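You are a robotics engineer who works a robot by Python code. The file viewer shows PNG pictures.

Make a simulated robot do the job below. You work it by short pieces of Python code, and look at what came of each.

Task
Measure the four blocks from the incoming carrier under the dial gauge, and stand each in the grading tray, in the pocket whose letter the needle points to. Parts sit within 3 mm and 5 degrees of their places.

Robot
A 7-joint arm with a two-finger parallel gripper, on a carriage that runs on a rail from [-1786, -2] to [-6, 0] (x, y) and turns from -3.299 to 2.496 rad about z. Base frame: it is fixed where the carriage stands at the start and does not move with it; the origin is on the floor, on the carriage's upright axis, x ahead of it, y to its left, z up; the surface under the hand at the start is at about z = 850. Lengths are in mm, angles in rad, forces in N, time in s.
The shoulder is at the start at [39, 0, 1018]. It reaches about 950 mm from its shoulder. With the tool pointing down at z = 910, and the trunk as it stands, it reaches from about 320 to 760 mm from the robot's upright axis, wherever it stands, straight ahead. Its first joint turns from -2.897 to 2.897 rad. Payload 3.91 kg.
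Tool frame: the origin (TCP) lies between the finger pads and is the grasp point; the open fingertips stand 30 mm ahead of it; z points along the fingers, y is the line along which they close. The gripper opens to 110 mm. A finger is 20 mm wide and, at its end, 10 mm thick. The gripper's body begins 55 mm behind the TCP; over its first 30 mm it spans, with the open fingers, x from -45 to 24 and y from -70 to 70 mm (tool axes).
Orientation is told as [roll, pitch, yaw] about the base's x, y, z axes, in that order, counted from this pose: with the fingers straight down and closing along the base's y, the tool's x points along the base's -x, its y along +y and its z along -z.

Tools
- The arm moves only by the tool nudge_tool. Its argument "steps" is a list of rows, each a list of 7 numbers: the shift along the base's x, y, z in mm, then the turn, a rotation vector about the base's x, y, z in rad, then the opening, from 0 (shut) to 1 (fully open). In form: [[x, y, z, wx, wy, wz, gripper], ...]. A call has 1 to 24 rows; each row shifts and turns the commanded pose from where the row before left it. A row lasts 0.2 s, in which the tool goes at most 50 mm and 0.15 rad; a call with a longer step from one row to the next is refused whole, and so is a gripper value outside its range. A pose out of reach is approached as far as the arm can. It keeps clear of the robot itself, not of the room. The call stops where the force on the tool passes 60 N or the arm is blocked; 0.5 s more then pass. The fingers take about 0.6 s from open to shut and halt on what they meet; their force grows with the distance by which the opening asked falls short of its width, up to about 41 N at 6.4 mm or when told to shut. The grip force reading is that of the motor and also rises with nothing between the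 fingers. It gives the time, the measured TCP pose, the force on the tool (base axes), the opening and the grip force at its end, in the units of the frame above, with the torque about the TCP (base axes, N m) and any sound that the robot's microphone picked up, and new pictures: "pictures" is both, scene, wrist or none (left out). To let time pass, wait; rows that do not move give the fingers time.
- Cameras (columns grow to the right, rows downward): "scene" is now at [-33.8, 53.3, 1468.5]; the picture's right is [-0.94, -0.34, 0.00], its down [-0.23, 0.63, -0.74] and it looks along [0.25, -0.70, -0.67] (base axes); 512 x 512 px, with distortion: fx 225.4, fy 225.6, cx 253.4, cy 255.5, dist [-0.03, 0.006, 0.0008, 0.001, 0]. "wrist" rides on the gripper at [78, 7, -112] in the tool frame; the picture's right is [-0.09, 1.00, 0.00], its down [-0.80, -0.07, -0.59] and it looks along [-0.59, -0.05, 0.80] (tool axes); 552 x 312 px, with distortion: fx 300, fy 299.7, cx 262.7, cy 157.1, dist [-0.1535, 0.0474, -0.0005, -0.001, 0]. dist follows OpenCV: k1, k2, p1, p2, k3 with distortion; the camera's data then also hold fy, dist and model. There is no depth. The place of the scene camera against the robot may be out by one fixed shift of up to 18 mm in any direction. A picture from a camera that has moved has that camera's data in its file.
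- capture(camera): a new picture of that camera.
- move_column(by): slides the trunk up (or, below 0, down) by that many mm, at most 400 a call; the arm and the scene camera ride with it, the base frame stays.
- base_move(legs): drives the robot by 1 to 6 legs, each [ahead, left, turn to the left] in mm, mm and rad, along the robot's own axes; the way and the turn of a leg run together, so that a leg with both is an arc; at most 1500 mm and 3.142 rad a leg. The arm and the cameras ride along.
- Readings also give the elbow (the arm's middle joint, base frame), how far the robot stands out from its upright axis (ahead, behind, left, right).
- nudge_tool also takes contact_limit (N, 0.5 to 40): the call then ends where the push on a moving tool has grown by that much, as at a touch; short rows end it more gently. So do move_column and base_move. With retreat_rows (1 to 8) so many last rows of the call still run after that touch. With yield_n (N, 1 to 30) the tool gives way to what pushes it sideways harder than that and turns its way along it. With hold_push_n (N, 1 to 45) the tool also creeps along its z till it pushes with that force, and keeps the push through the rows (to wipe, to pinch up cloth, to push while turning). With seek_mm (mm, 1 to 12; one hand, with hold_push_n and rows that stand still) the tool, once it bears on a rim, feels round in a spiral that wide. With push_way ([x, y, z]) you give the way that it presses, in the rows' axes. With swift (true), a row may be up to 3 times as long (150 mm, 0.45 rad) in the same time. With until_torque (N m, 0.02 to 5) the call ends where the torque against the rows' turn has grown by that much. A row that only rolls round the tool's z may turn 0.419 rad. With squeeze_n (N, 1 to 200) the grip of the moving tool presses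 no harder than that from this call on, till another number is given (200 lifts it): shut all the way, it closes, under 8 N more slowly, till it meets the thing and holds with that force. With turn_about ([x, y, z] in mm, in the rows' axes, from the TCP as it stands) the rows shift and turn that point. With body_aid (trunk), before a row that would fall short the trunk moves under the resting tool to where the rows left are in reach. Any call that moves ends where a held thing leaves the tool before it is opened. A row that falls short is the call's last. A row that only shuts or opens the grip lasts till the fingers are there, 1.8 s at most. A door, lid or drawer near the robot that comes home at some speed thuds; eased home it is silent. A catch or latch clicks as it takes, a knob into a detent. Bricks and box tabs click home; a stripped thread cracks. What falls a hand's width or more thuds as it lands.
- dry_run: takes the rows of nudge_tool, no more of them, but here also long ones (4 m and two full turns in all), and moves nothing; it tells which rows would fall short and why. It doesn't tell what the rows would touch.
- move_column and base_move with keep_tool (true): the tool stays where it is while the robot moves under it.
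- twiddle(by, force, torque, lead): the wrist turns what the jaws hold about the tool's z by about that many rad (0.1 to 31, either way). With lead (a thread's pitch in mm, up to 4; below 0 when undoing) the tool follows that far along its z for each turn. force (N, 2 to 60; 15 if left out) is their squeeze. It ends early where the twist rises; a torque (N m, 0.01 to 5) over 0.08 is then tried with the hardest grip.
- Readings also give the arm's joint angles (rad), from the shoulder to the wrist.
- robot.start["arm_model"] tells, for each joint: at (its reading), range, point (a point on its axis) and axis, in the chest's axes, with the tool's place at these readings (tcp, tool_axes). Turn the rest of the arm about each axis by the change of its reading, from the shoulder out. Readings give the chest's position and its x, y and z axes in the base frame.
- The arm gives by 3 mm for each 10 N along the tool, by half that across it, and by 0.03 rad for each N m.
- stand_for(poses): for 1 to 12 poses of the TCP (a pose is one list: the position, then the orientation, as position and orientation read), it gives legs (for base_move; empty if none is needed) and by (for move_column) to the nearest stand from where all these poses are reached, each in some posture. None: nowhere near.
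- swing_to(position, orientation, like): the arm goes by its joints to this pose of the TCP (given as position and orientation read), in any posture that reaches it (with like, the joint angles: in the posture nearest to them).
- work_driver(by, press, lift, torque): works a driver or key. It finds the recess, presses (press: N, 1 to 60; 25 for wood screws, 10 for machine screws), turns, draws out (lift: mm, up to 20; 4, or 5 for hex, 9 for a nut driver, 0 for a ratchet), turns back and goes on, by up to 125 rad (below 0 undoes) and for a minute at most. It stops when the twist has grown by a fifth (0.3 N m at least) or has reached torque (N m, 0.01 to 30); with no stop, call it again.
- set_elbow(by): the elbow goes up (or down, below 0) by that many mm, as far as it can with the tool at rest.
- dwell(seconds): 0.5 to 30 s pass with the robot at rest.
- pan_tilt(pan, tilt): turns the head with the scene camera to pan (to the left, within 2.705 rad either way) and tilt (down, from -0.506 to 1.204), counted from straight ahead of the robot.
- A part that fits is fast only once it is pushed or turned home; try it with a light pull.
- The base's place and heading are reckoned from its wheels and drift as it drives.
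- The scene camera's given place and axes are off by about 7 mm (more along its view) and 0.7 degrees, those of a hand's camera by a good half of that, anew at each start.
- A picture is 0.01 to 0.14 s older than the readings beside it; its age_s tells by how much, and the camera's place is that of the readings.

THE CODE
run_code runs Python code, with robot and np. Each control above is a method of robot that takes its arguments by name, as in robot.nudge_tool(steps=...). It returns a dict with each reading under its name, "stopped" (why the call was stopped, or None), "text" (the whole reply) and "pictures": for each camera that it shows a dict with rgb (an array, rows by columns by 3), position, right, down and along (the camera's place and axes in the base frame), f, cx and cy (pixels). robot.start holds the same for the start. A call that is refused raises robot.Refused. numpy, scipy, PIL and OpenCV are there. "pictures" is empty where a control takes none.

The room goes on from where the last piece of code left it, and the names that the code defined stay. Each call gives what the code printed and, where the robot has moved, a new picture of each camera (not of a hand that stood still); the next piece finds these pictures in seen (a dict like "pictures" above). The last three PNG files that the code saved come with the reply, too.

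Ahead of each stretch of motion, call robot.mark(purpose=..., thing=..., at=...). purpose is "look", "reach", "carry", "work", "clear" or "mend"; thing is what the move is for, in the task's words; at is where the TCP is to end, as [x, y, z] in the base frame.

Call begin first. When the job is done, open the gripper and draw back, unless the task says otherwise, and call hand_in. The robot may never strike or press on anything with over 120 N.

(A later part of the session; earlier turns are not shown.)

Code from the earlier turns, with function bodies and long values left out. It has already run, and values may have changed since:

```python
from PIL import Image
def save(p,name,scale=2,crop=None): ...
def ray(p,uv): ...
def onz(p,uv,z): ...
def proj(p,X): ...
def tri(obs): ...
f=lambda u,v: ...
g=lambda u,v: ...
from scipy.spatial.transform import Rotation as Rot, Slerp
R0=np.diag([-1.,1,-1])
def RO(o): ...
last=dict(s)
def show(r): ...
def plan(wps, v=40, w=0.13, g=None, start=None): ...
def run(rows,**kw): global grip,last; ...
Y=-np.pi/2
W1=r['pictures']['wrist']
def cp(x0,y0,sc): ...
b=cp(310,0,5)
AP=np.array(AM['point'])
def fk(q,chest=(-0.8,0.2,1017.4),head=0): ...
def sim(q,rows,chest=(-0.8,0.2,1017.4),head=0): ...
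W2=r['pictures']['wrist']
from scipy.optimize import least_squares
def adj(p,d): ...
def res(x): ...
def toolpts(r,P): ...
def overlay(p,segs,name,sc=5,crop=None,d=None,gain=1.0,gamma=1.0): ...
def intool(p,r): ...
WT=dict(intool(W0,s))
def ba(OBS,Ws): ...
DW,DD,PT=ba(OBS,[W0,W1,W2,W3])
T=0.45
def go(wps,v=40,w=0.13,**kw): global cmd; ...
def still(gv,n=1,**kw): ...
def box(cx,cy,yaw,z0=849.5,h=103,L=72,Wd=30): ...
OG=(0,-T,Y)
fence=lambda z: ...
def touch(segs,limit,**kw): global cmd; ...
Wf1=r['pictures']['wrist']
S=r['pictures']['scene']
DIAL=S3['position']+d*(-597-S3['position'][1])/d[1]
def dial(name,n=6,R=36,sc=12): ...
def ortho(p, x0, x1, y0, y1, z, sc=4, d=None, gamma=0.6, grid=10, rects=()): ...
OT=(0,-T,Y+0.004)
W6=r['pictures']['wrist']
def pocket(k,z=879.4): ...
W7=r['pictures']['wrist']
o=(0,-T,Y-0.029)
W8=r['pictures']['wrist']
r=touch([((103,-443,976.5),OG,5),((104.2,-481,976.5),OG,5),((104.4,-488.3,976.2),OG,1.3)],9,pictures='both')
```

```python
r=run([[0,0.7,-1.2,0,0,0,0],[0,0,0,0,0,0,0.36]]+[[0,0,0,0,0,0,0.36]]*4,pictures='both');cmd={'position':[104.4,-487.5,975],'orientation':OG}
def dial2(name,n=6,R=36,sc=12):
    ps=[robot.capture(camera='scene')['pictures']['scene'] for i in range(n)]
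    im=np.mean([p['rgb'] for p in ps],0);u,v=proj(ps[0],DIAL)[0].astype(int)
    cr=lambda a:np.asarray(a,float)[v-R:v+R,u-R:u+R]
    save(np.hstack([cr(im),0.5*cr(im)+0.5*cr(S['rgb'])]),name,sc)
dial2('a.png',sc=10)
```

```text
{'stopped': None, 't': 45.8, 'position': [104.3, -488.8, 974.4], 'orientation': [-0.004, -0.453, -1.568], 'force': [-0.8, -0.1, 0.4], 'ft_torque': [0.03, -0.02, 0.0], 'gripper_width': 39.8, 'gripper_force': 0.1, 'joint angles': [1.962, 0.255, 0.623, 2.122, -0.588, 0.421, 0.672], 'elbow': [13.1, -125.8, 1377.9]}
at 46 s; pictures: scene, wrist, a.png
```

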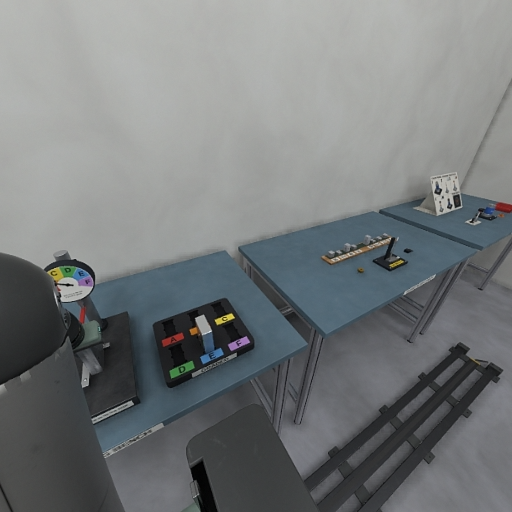

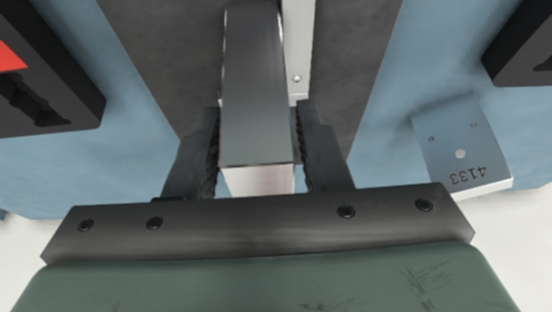

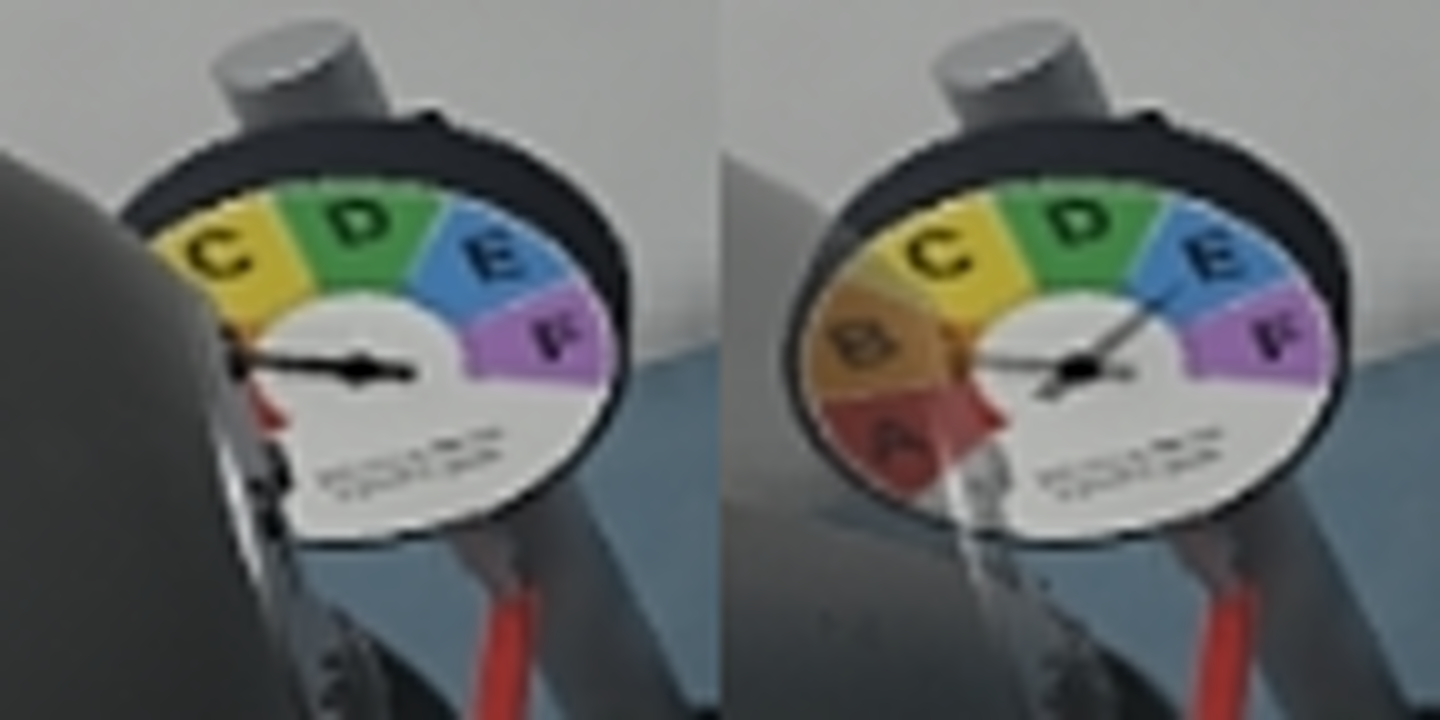

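```python
PK={'D':(-105.2,-428.1),'E':(-195,-428.6),'F':(-284.8,-429.1),'A':(-104.8,-542.4),'B':(-194.6,-542.9),'C':(-284.4,-543.4)}
ALLP=sum([pocket(k) for k in PK],[])
robot.mark(purpose='reach',thing='second block',at=cmd['position'])
r=still(0)
robot.mark(purpose='carry',thing='second block to pocket B',at=[-194.3,-526,945])
r=go([((72,-480,977),OG),((30,-487,1000),OG),((-165,-524,998),OT),((-194.3,-526,978),OT)],v=30,pictures='both');W9=r['pictures']['wrist'];r9=r
def hovercheck(r,k,dz=86.5,h=102):
    W=r['pictures']['wrist'];p=r['position'];x,y=PK[k]
    overlay(W,ALLP+box(p[0],p[1]-17,Y,z0=p[2]-dz,h=h,L=70),'a.png',4,(90,0,430,200),gamma=0.6)
    Image.fromarray(ortho(W,-340,-40,y-70,y+60,879.4,4.5,gamma=0.5,rects=[(*PK[j],32,73) for j in PK])).save('b.png')
    print('camera',adj(W,DW)['position'])
hovercheck(r,'B')
```

```text
{'stopped': None, 't': 46.4, 'position': [104.4, -488.8, 974.5], 'orientation': [-0.001, -0.454, -1.568], 'force': [0.4, -0.3, 1.2], 'ft_torque': [-0.03, 0.0, 0.02], 'gripper_width': 30.1, 'gripper_force': 41.2, 'joint angles': [1.963, 0.255, 0.623, 2.122, -0.586, 0.421, 0.672], 'elbow': [13.1, -125.8, 1377.9]}
{'stopped': None, 't': 50.3, 'position': [-193.6, -526.3, 977.1], 'orientation': [-0.004, -0.45, -1.565], 'force': [-0.5, 0.0, -5.0], 'ft_torque': [0.1, 0.01, -0.02], 'gripper_width': 30.2, 'gripper_force': 41.4, 'joint angles': [2.295, 0.424, 0.293, 1.813, 0.164, 0.522, -0.609], 'elbow': [-77.5, -148.8, 1349.0]}
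camera [-186.792 -404.279 1046.577]
at 50 s; pictures: scene, wrist, a.png, b.png
```

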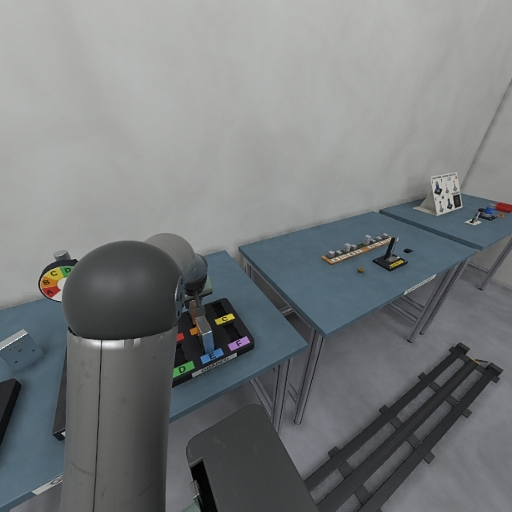

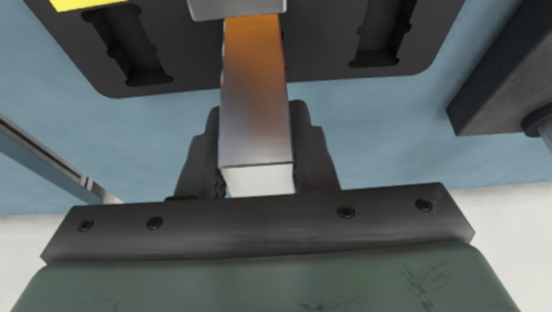

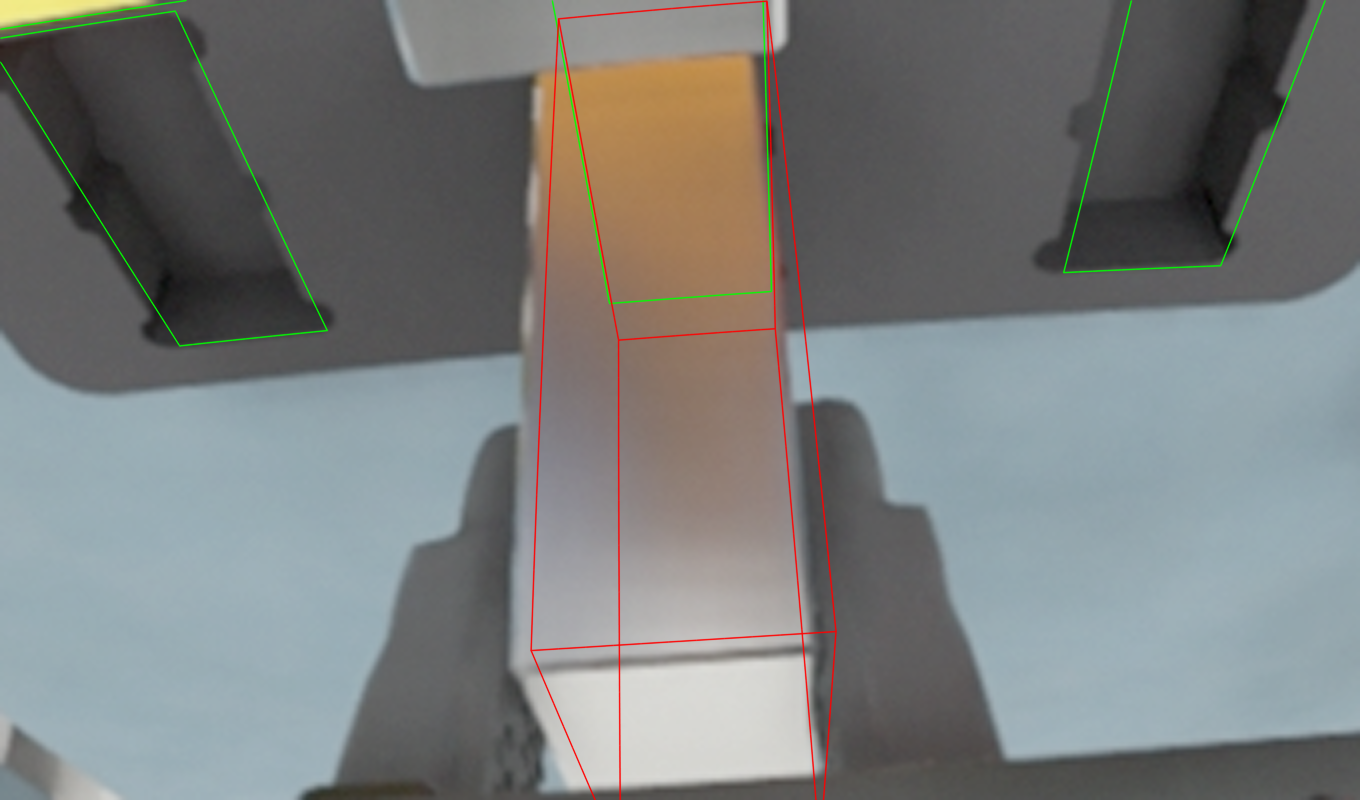

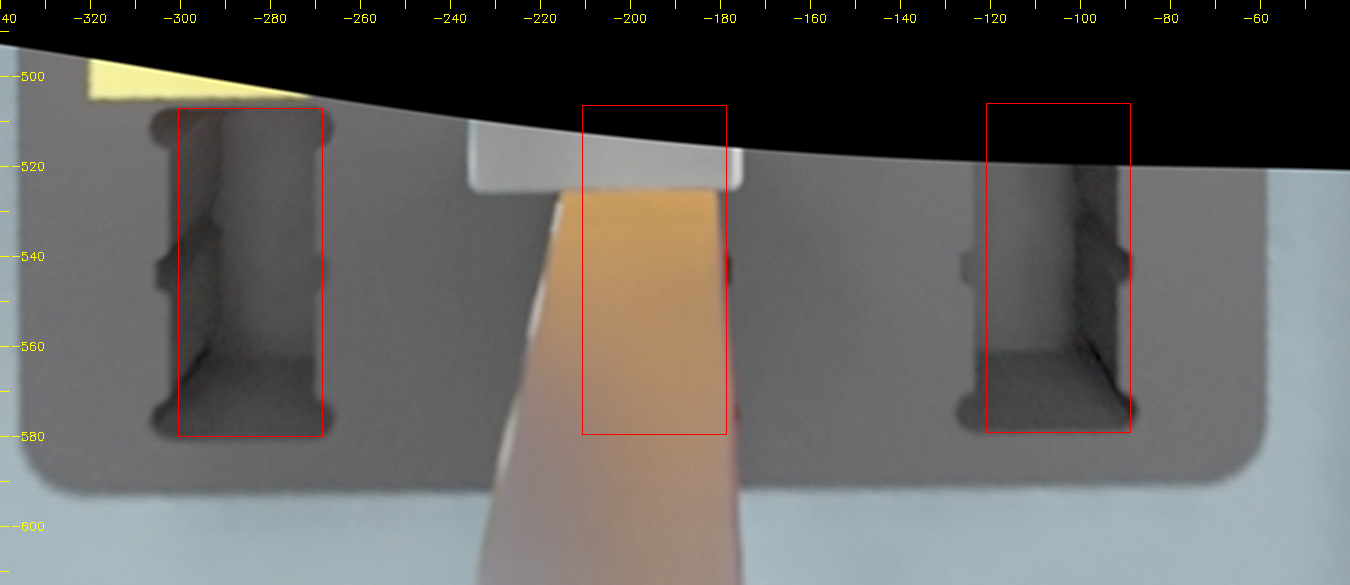

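```python
c6=adj(W6,DW)['position'];print(c6,c6[:2]-[-194.9,-428.5]+[1.2,0.4])
# block's bottom centre in the camera frame (same grip each time)
WTa=adj(WT,DW);Rc=lambda p:np.array([p['right'],p['down'],p['along']]).T
Rt=RO((0,-T,Y)).as_matrix()@R0
bc=Rc(WTa).T@(Rt.T@np.array([0,-17,-86.4])-WTa['position'])
def bottom(W):
    p=adj(W,DW);return p['position']+Rc(p)@bc
print('first',bottom(W6),bottom(W6)[:2]+[1.2,.4]-[-194.9,-428.5]);print('now',bottom(W9),bottom(W9)[:2]-[-196.85,-542.9])
```

```text
[-187.503 -290.47  1047.17 ] [  8.597 138.43 ]
first [-195.444 -430.455  892.394] [ 0.656 -1.555]
now [-195.472 -543.639  891.277] [ 1.378 -0.739]
at 50 s; pictures: none, as the robot has not moved
```

```python
def insert(dx,dy,o=OT,dz=0):
    x,y=cmd['position'][0]+dx,cmd['position'][1]+dy
    return touch([((x,y,970+dz),o,4),((x,y,962+dz),o,2),((x,y,949+dz),o,4.4),((x,y,941+dz),o,1.3)],7,pictures='both')
r=insert(-1.0,0.1);save(r['pictures']['wrist'],'a.png',2.5)
save(Wf1,'b.png',7,(395,80,535,210))
```

```text
{'stopped': "stopped in row 17: the force on the tool changed by as much as was asked; the commanded pose now lies on the row's line, as far along as the tool got", 't': 54.2, 'position': [-194.8, -525.7, 946.0], 'orientation': [-0.002, -0.45, -1.567], 'force': [-0.8, -0.2, -5.1], 'ft_torque': [0.06, 0.0, 0.01], 'gripper_width': 30.2, 'gripper_force': 41.1, 'joint angles': [2.293, 0.475, 0.291, 1.841, 0.173, 0.447, -0.634], 'elbow': [-89.0, -160.1, 1340.2]}
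at 54 s; pictures: scene, wrist, a.png, b.png
```

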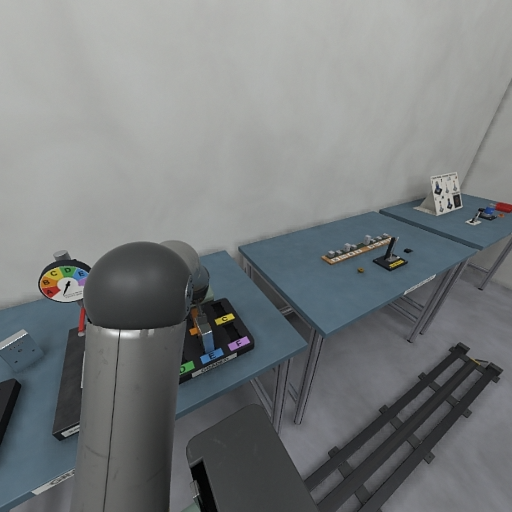

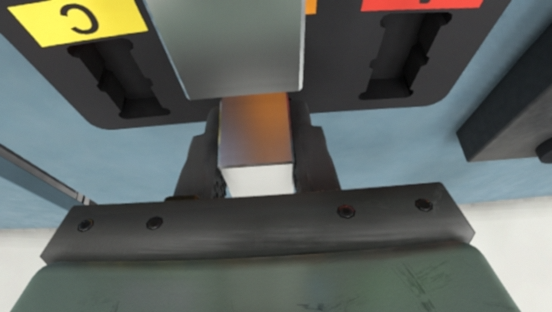

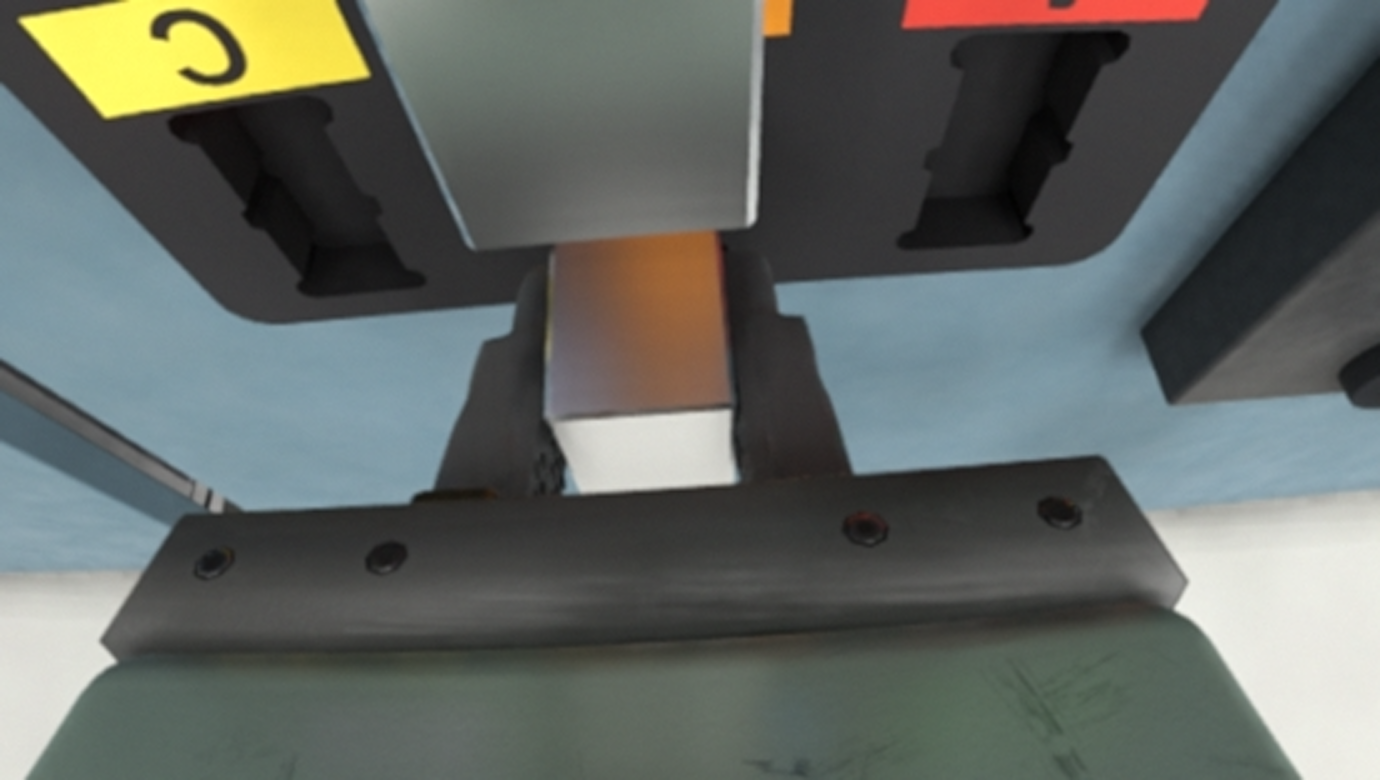

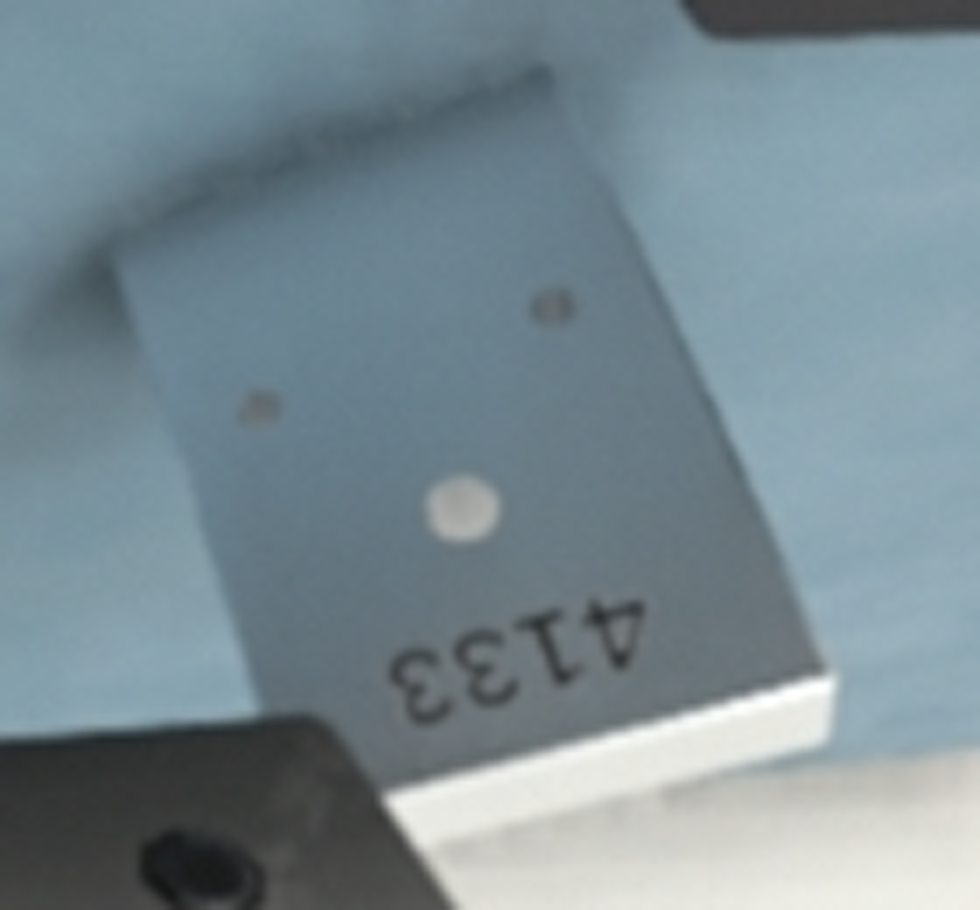

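```python
h_=cp(395,80,7);A2=adj(W2,DW+DD[2]);Af=adj(Wf1,DW)
print(tri([(A2,g(1196,329)),(Af,h_(835,675))]),tri([(A2,g(1245,344)),(Af,h_(828,743))]))
P=onz(A2,[g(1103,406),g(1196,329),g(1245,344),g(1146,419)],953);print(P,P.mean(0),np.arctan2(*(P[1]+P[2]-P[0]-P[3])[[1,0]]))
A1=adj(W1,DW+DD[1]);A8=adj(W8,DW)
print('flat',onz(A1,[b(992,531),b(908,711),b(1152,709),b(1209,534)],879.5),onz(A8,[g(1326,231),g(1227,323)],879.5))
print('carrier',onz(A1,[b(1060,140),b(930,470),b(840,690)],879.4))
AMp=AP
print([np.linalg.norm(fk([0,0,0,q4,0,0,0])[2][5]-fk([0,0,0,q4,0,0,0])[2][1]).round(1) for q4 in (0.035,0.1,0.2,0.3,0.4,0.6)])
print(fk([0]*7)[2])
```

```text
(array([ 329.405, -611.371,  951.685]), [array([-0. , -0.1]), array([0. , 0.1])]) (array([ 345.698, -635.961,  952.684]), [array([-0. , -0.1]), array([0., 0.])])
[[ 271.356 -647.706  953.   ]
 [ 329.49  -609.668  953.   ]
 [ 345.692 -635.55   953.   ]
 [ 286.334 -674.454  953.   ]] [ 308.218 -641.844  953.   ] 0.5797924725279073
flat [[ 529.572 -497.461  879.5  ]
 [ 525.701 -569.48   879.5  ]
 [ 627.911 -576.271  879.5  ]
 [ 612.575 -503.455  879.5  ]] [[ 529.427 -498.111  879.5  ]
 [ 526.069 -570.182  879.5  ]]
carrier [[ 500.511 -371.297  879.4  ]
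 [ 497.796 -473.85   879.4  ]
 [ 494.636 -558.32   879.4  ]]
[np.float64(741.2), np.float64(742.9), np.float64(743.9), np.float64(743.0), np.float64(740.3), np.float64(729.3)]
[[  39.2      0.2    857.4  ]
 [  39.2      0.2   1017.4  ]
 [  39.255    0.207 1131.369]
 [  77.012    0.176 1397.429]
 [  39.289    0.228 1512.678]
 [  39.321    0.158 1757.419]
 [  39.336    0.147 1827.419]]
at 54 s; pictures: none, as the robot has not moved
```

```python
o=(0,-T,0.578-np.pi)
wps=[((-110,-445,1030),OT),((190,-435,1030),(0,-T,-1.85)),((325,-520,1025),(0,-T,-2.3)),((343.5,-619.4,995),o,0.52)]
tx=robot.dry_run(steps=plan([((-194.8,-502,1010),OT)]+wps,200,.5,start=cmd))['text'];print(tx);assert 'every row' in tx
robot.mark(purpose='clear',thing='second block',at=[-194.8,-502,1010])
r=still(0.45)
r=go([((-194.8,-502,1010),OT,0.5)],v=32,pictures='wrist');W10=r['pictures']['wrist']
robot.mark(purpose='reach',thing='third block',at=[322.6,-633,935.5])
r=go(wps,v=42,pictures='wrist');W11=r['pictures']['wrist']
overlay(W11,box(308.4,-642.3,0.578,L=70),'a.png',2.5);overlay(W10,ALLP+box(*PK['B'],Y,z0=858.5,h=102,L=70),'b.png',2.5)
```

```text
every row is in reach
{'stopped': None, 't': 54.8, 'position': [-194.8, -525.8, 946.3], 'orientation': [-0.004, -0.45, -1.567], 'force': [0.2, 0.1, 0.1], 'ft_torque': [-0.02, 0.02, 0.0], 'gripper_width': 50.0, 'gripper_force': 0.0, 'joint angles': [2.293, 0.475, 0.29, 1.84, 0.171, 0.449, -0.632], 'elbow': [-90.5, -160.5, 1339.7]}
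{'stopped': None, 't': 56.0, 'position': [-194.8, -502.7, 1007.5], 'orientation': [-0.003, -0.453, -1.559], 'force': [0.2, 0.4, 0.2], 'ft_torque': [-0.03, -0.02, -0.01], 'gripper_width': 55.9, 'gripper_force': 0.0, 'joint angles': [2.337, 0.337, 0.302, 1.852, 0.209, 0.578, -0.665], 'elbow': [-62.4, -124.2, 1365.6]}
{'stopped': None, 't': 60.2, 'position': [343.0, -618.3, 993.0], 'orientation': [-0.001, -0.451, -2.563], 'force': [1.0, 0.1, 0.7], 'ft_torque': [-0.01, 0.02, -0.02], 'gripper_width': 55.9, 'gripper_force': 0.0, 'joint angles': [1.175, 0.955, 0.466, 0.869, -0.829, 1.478, 1.808], 'elbow': [182.9, -297.6, 1211.6]}
at 60 s; pictures: scene, wrist, a.png, b.png
```

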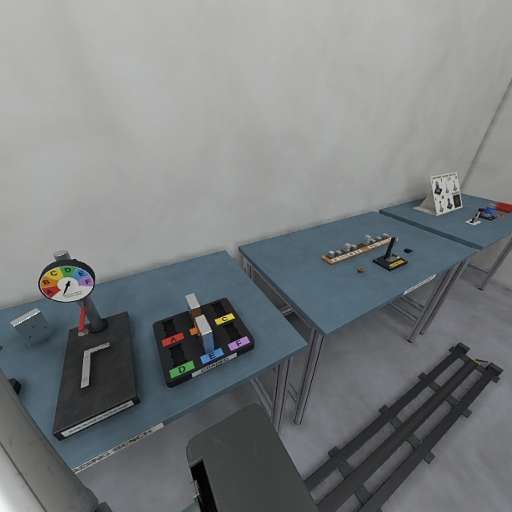

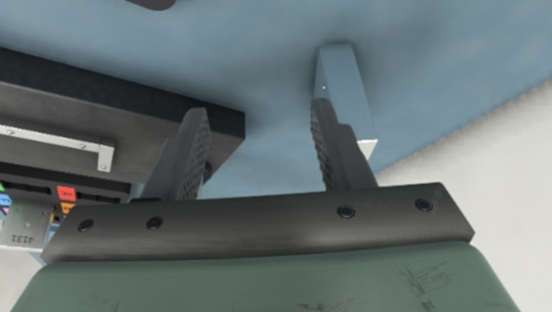

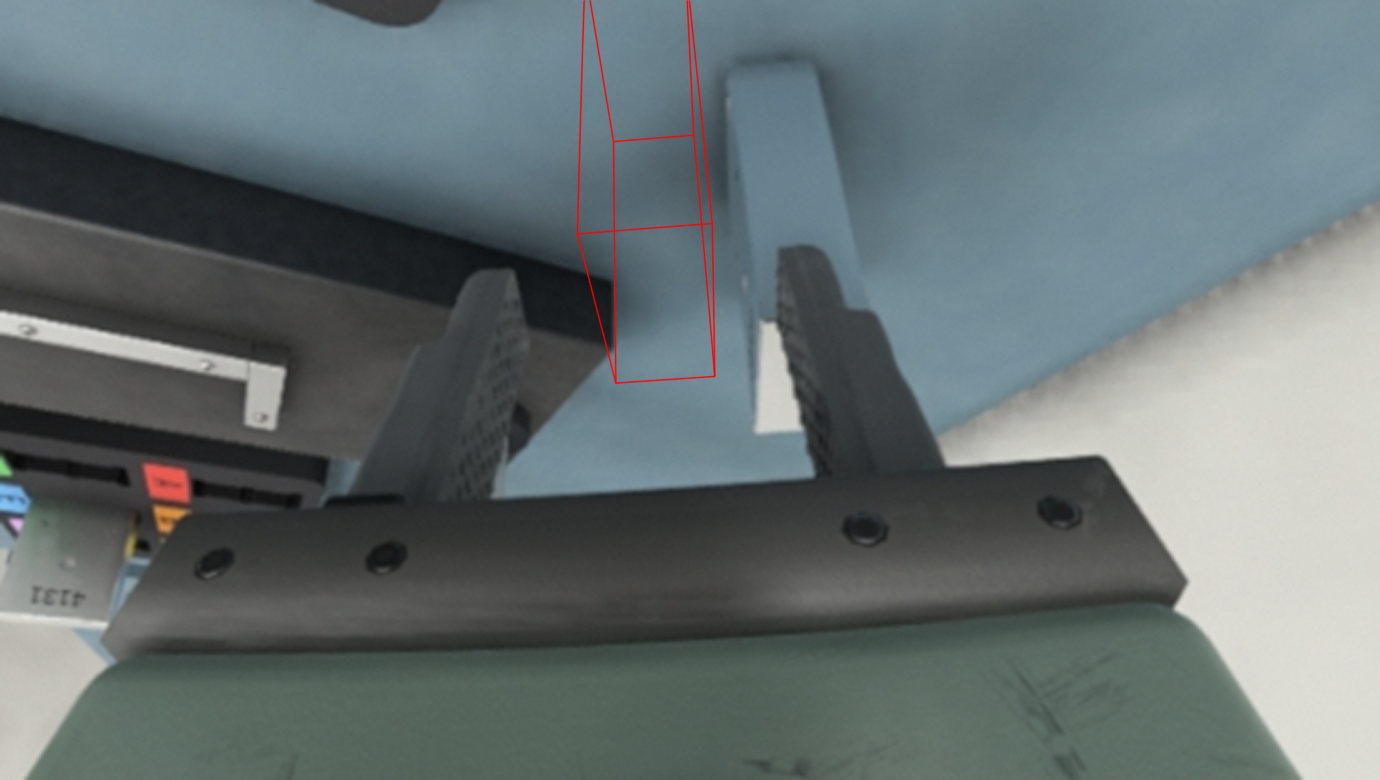

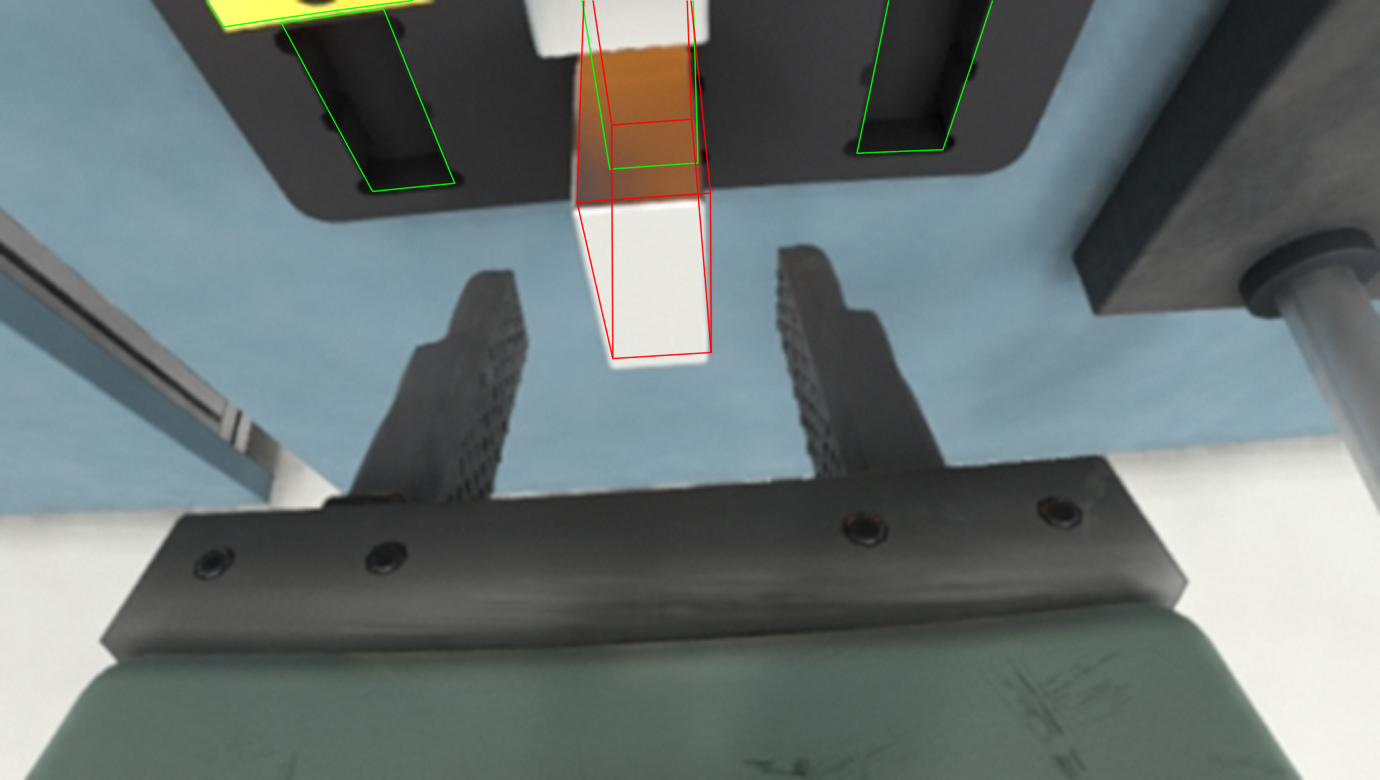

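```python
print(last['text'])
Wa=seen['wrist'];ims=[W11['rgb'],Wa['rgb']]
import time
for i in range(2):
    time.sleep(1.0)
    rr=robot.capture(camera='wrist');ims.append(rr['pictures']['wrist']['rgb']);print(rr.get('t'),rr['text'][:200])
W12=rr['pictures']['wrist']
save(np.hstack([np.asarray(i)[0:200,270:420] for i in ims]),'a.png',2.5);save(W12,'b.png',6,(290,20,420,200))
```

```text
t: 60.2
position: [343.0, -618.3, 993.0]
orientation: [-0.001, -0.451, -2.563]
force: [1.0, 0.1, 0.7]
ft_torque: [-0.01, 0.02, -0.02]
gripper_width: 55.9
gripper_force: 0.0
joint angles: [1.175, 0.955, 0.466, 0.869, -0.829, 1.478, 1.808]
elbow: [182.9, -297.6, 1211.6]
joints allow a turn about the tool's z of: [1.222, -4.887]
trunk travel left (down, up): [-463.0, 127.0]
robot x, y, heading: [-2.0, 2.7, -0.005]
stands out: [485.0, 1995.0, 220.0, 665.0]
chest position: [-0.8, -0.0, 1017.2]
chest axes: [[1.0, 0.0, 0.0], [0.0, 1.0, 0.0002], [0.0, -0.0002, 1.0]]
head pan, tilt: [-2.08, 0.55]
None taken
None taken
at 60 s; pictures: a.png, b.png
```

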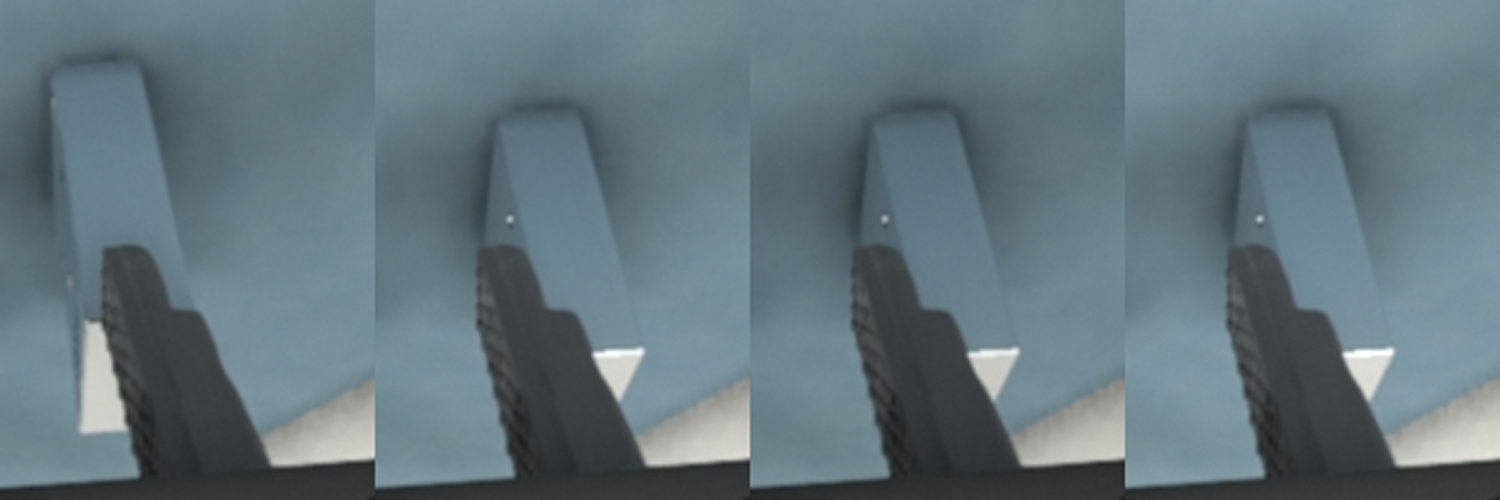

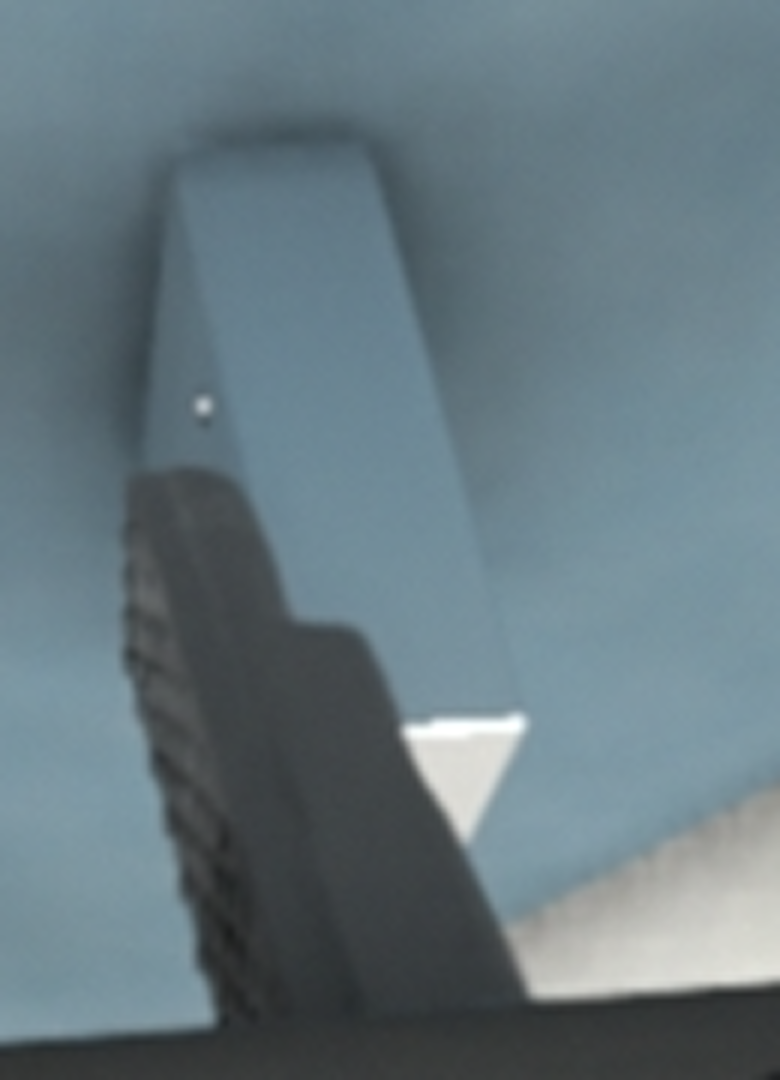

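```python
k_=cp(290,20,6);A=adj(W12,DW)
print(onz(A,[k_(175,160),k_(366,146),k_(143,465)],849.5),onz(A,[k_(527,718),k_(470,843),k_(405,728)],952.5))
def fitbox(W,pts,lines,x0):
    A=adj(W,DW)
    def cor(x,a,b_,c_): return Rot.from_euler('z',x[2]).apply([a*35,b_*15,0])+[x[0],x[1],849.5+c_*x[3]]
    def f_(x):
        e=[]
        for k,uv in pts:e+=list(proj(A,cor(x,*k))[0]-uv)
        for k1,k2,uv in lines:
            L=proj(A,np.linspace(cor(x,*k1),cor(x,*k2),21));i=min(np.argmin(np.linalg.norm(L-uv,axis=1)),19);t=L[i+1]-L[i];t/=np.linalg.norm(t);d=np.array(uv)-L[i];e.append(2*(t[0]*d[1]-t[1]*d[0]))
        return np.r_[e,(x[3]-103.5)/3]
    so=least_squares(f_,x0);print(so.x,so.fun.round(1));return so.x
B3=fitbox(W12,[((1,1,0),k_(175,160)),((1,-1,0),k_(366,146)),((1,-1,1),k_(527,718))],[((1,-1,1),(-1,-1,1),k_(472,843)),((1,1,0),(-1,1,0),k_(143,465)),((1,1,1),(1,-1,1),k_(405,728))],[290,-720,0.6,103])
overlay(W12,box(*B3[:3],h=B3[3],L=70),'a.png',6,(290,20,420,200))
u=np.array([np.cos(B3[2]),np.sin(B3[2]),0]);G3=np.array([B3[0],B3[1],936.5])+17*u;o=(0,-T,B3[2]-np.pi)
wps=[(G3+u*25+[0,0,60],o),(G3,o)];print(G3)
print(robot.dry_run(steps=plan(wps,30,start=cmd))['text'])
for q in sim(last['joint angles'],plan(wps,30,start=cmd)):
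    pts=fk(q)[2];print(q,pts[3].round(),pts[5].round())
save(seen['scene'],'b.png',7,(0,240,150,390))
```

```text
[[ 312.803 -703.645  849.5  ]
 [ 329.474 -727.985  849.5  ]
 [ 250.754 -744.309  849.5  ]] [[ 330.234 -728.07   952.5  ]
 [ 302.015 -747.628  952.5  ]
 [ 321.445 -715.46   952.5  ]]
[ 292.645 -735.144    0.583  103.281] [ 0.3 -0.7  0.8 -0.3  0.2  0.5 -1.4  0.7 -0.5 -0.1]
[ 306.834 -725.78   936.5  ]
would fall short: row 3, 4 (row 3: the arm is stretched; short by 15.0 mm and 0.0 rad; no clear posture reaches the last pose from here; it does with the tool turned by [-0.384, -0.262, 0.227] rad about the base axes; with body_aid the robot looks for a place from which the rows are in reach)
[ 1.162  1.03   0.458  0.713 -0.84   1.521  1.732] [ 191. -308. 1184.] [ 414. -593. 1178.]
[ 1.131  1.141  0.446  0.474 -0.854  1.591  1.624] [ 207. -318. 1145.] [ 410. -616. 1178.]
[ 0.591  2.059  0.206  0.035 -1.114  2.007 -0.275] [ 308. -171.  806.] [ 579. -359.  659.]
[ 0.743  2.059  0.29   0.035 -0.833  2.007 -0.018] [ 281. -207.  807.] [ 519. -436.  659.]
[ 0.895  2.059  0.18   0.035 -0.736  2.007  0.132] [ 243. -244.  806.] [ 447. -504.  658.]
[ 1.014  2.059  0.124  0.035 -0.609  2.007  0.352] [ 211. -267.  806.] [ 383. -549.  658.]
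[ 1.103  2.059  0.057  0.035 -0.522  2.007  0.508] [ 184. -283.  806.] [ 332. -578.  658.]
at 60 s; pictures: scene, wrist, a.png, b.png
```

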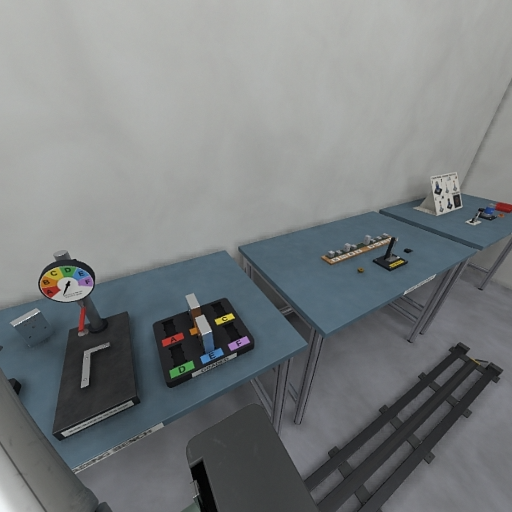

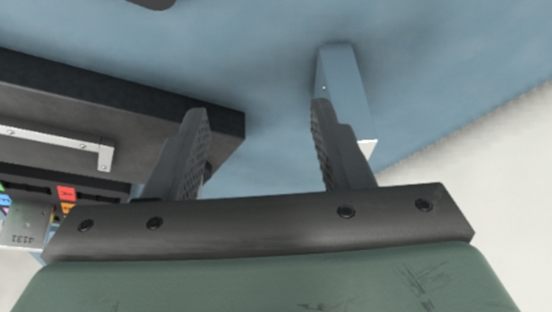

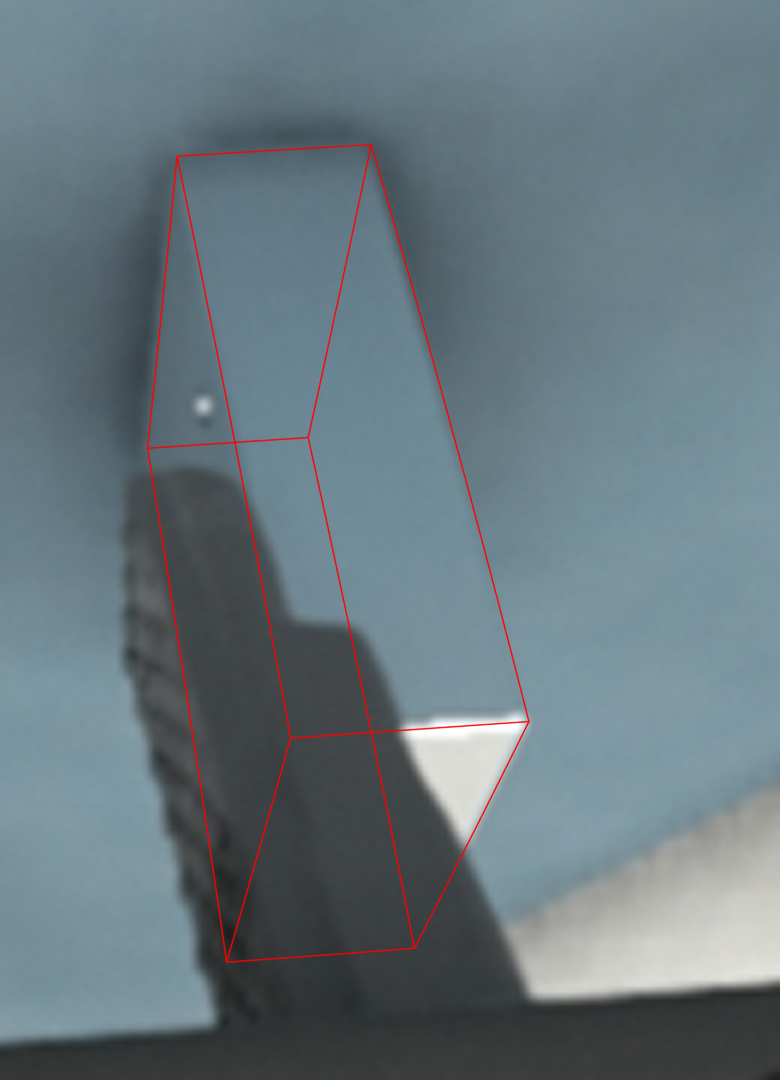

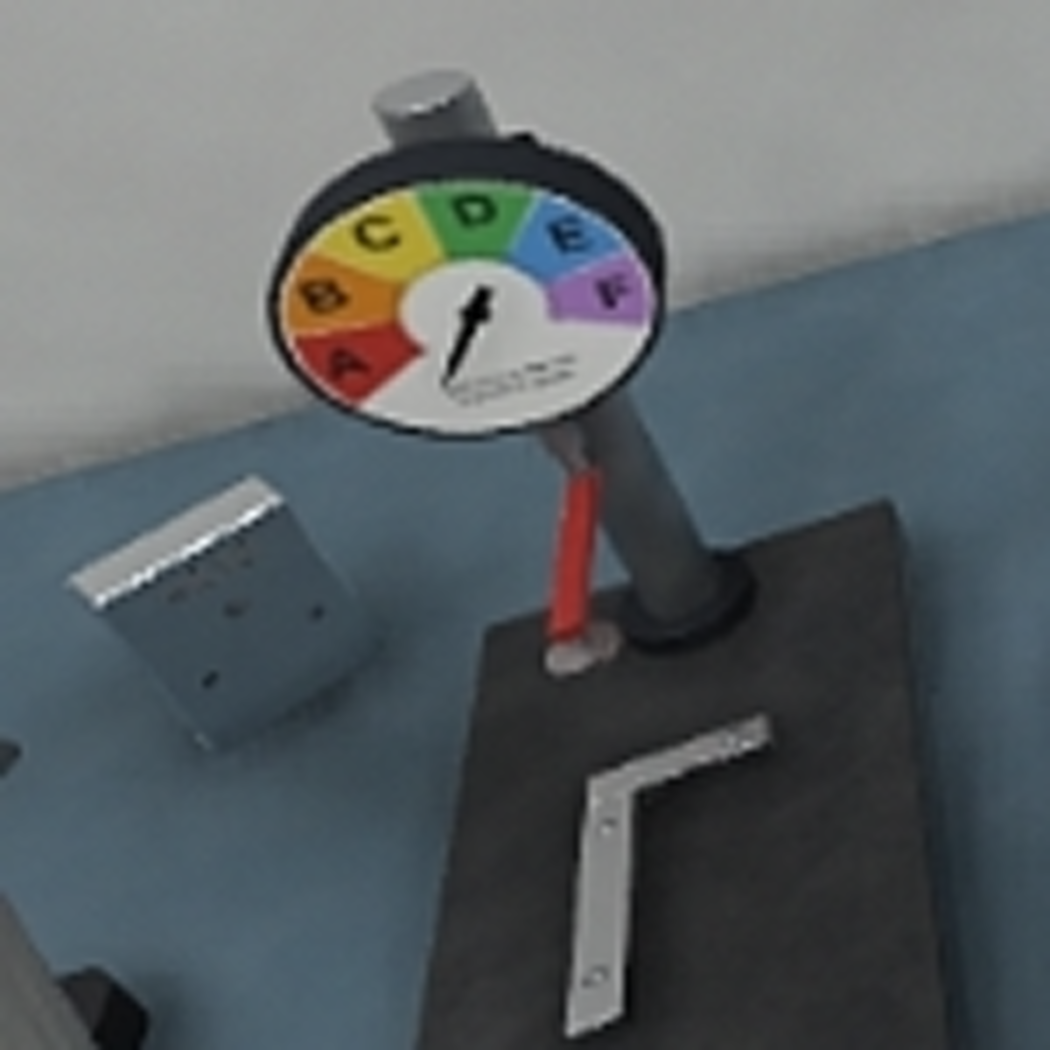

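```python
for TT in (0.45,0.6,0.8):
    oo=[0,-TT,float(B3[2]-np.pi)]
    print(TT,robot.stand_for(poses=[[*map(float,G3),*oo],[*map(float,G3+45*u+[0,0,5]),*oo]])['text'])
# how far the arm is allowed to stretch
for dn in (18,22,26,30,36):
    n_=np.array([-u[1],u[0],0]);P=G3+dn*n_;w_=P+205*(np.sin(T)*u+[0,0,np.cos(T)])
    print(dn,np.linalg.norm(w_-[39.2,0,1017.3]).round(1),robot.dry_run(steps=plan([(P,o)],30,start=cmd))['text'][:150])
```

```text
0.45 legs: None
by: None
0.6 legs: None
by: None
0.8 legs: None
by: None
18 747.6 would fall short: row 4 (row 4: the arm is stretched; short by 6.0 mm and 0.0 rad; the last pose is in reach with the trunk moved by 50.0 mm; with bod
22 743.6 every row is in reach
26 739.7 every row is in reach
30 735.8 every row is in reach
36 729.9 every row is in reach
at 60 s; pictures: scene, wrist
```

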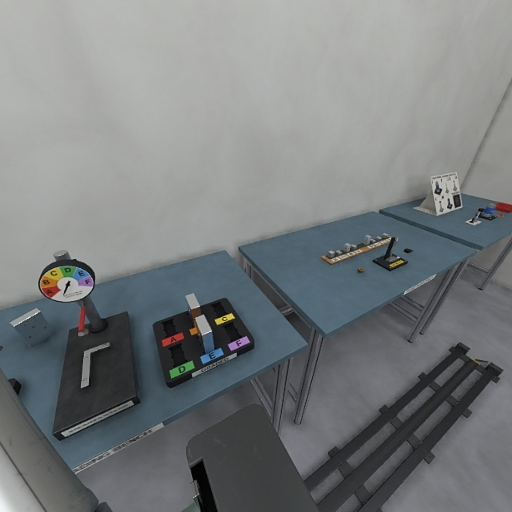

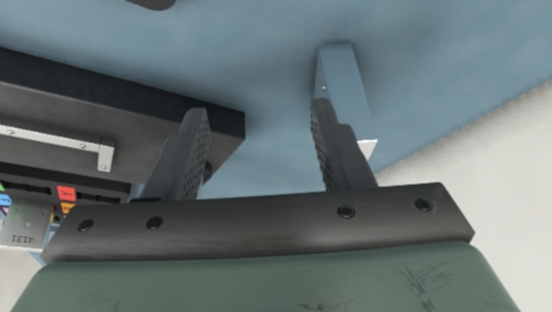

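```python
def leaned(B,al=0.13):
    u=np.array([np.cos(B[2]),np.sin(B[2]),0]);n_=np.array([-u[1],u[0],0])
    E=np.array([B[0],B[1],849.5])+15*n_;Q=Rot.from_rotvec(-u*al)
    G=E+Q.apply(np.array([B[0],B[1],936.3])+17*u-E);return G,tuple((Q*RO((0,-T,B[2]-np.pi))).as_euler('xyz')),u,n_
cmd={'position':[343.3,-619,993.7],'orientation':(0,-T,0.578-np.pi)}
G3,o3,u,n_=leaned(B3);pre=G3+[0,0,57]+16*n_+6*u
for P in(pre,G3):print(P,np.linalg.norm(P+RO(o3).apply([0,0,205])-[39.2,0,1017.3]))
tx=robot.dry_run(steps=plan([(pre,o3,1.0),(G3,o3,0.7)],20,start=cmd))['text'];print(tx);assert 'every row' in tx
robot.mark(purpose='reach',thing='third block',at=[float(v) for v in G3])
r=go([(pre,o3,1.0)],v=22,pictures='wrist');W13=robot.capture(camera='wrist')['pictures']['wrist']
overlay(W13,box(*B3[:3],h=B3[3],L=70),'a.png',4,(100,0,440,210))
```

```text
[ 296.761 -699.624  994.512] 724.494141204851
[ 300.566 -716.283  937.512] 730.4786523631568
every row is in reach
{'stopped': None, 't': 61.7, 'position': [295.9, -701.6, 994.2], 'orientation': [0.142, -0.448, -2.618], 'force': [0.6, -0.5, -0.1], 'ft_torque': [0.02, 0.04, -0.03], 'gripper_width': 109.6, 'gripper_force': 0.0, 'joint angles': [1.234, 1.059, 0.428, 0.646, -0.833, 1.381, 1.67], 'elbow': [169.0, -323.7, 1172.8]}
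at 62 s; pictures: scene, wrist, a.png
```

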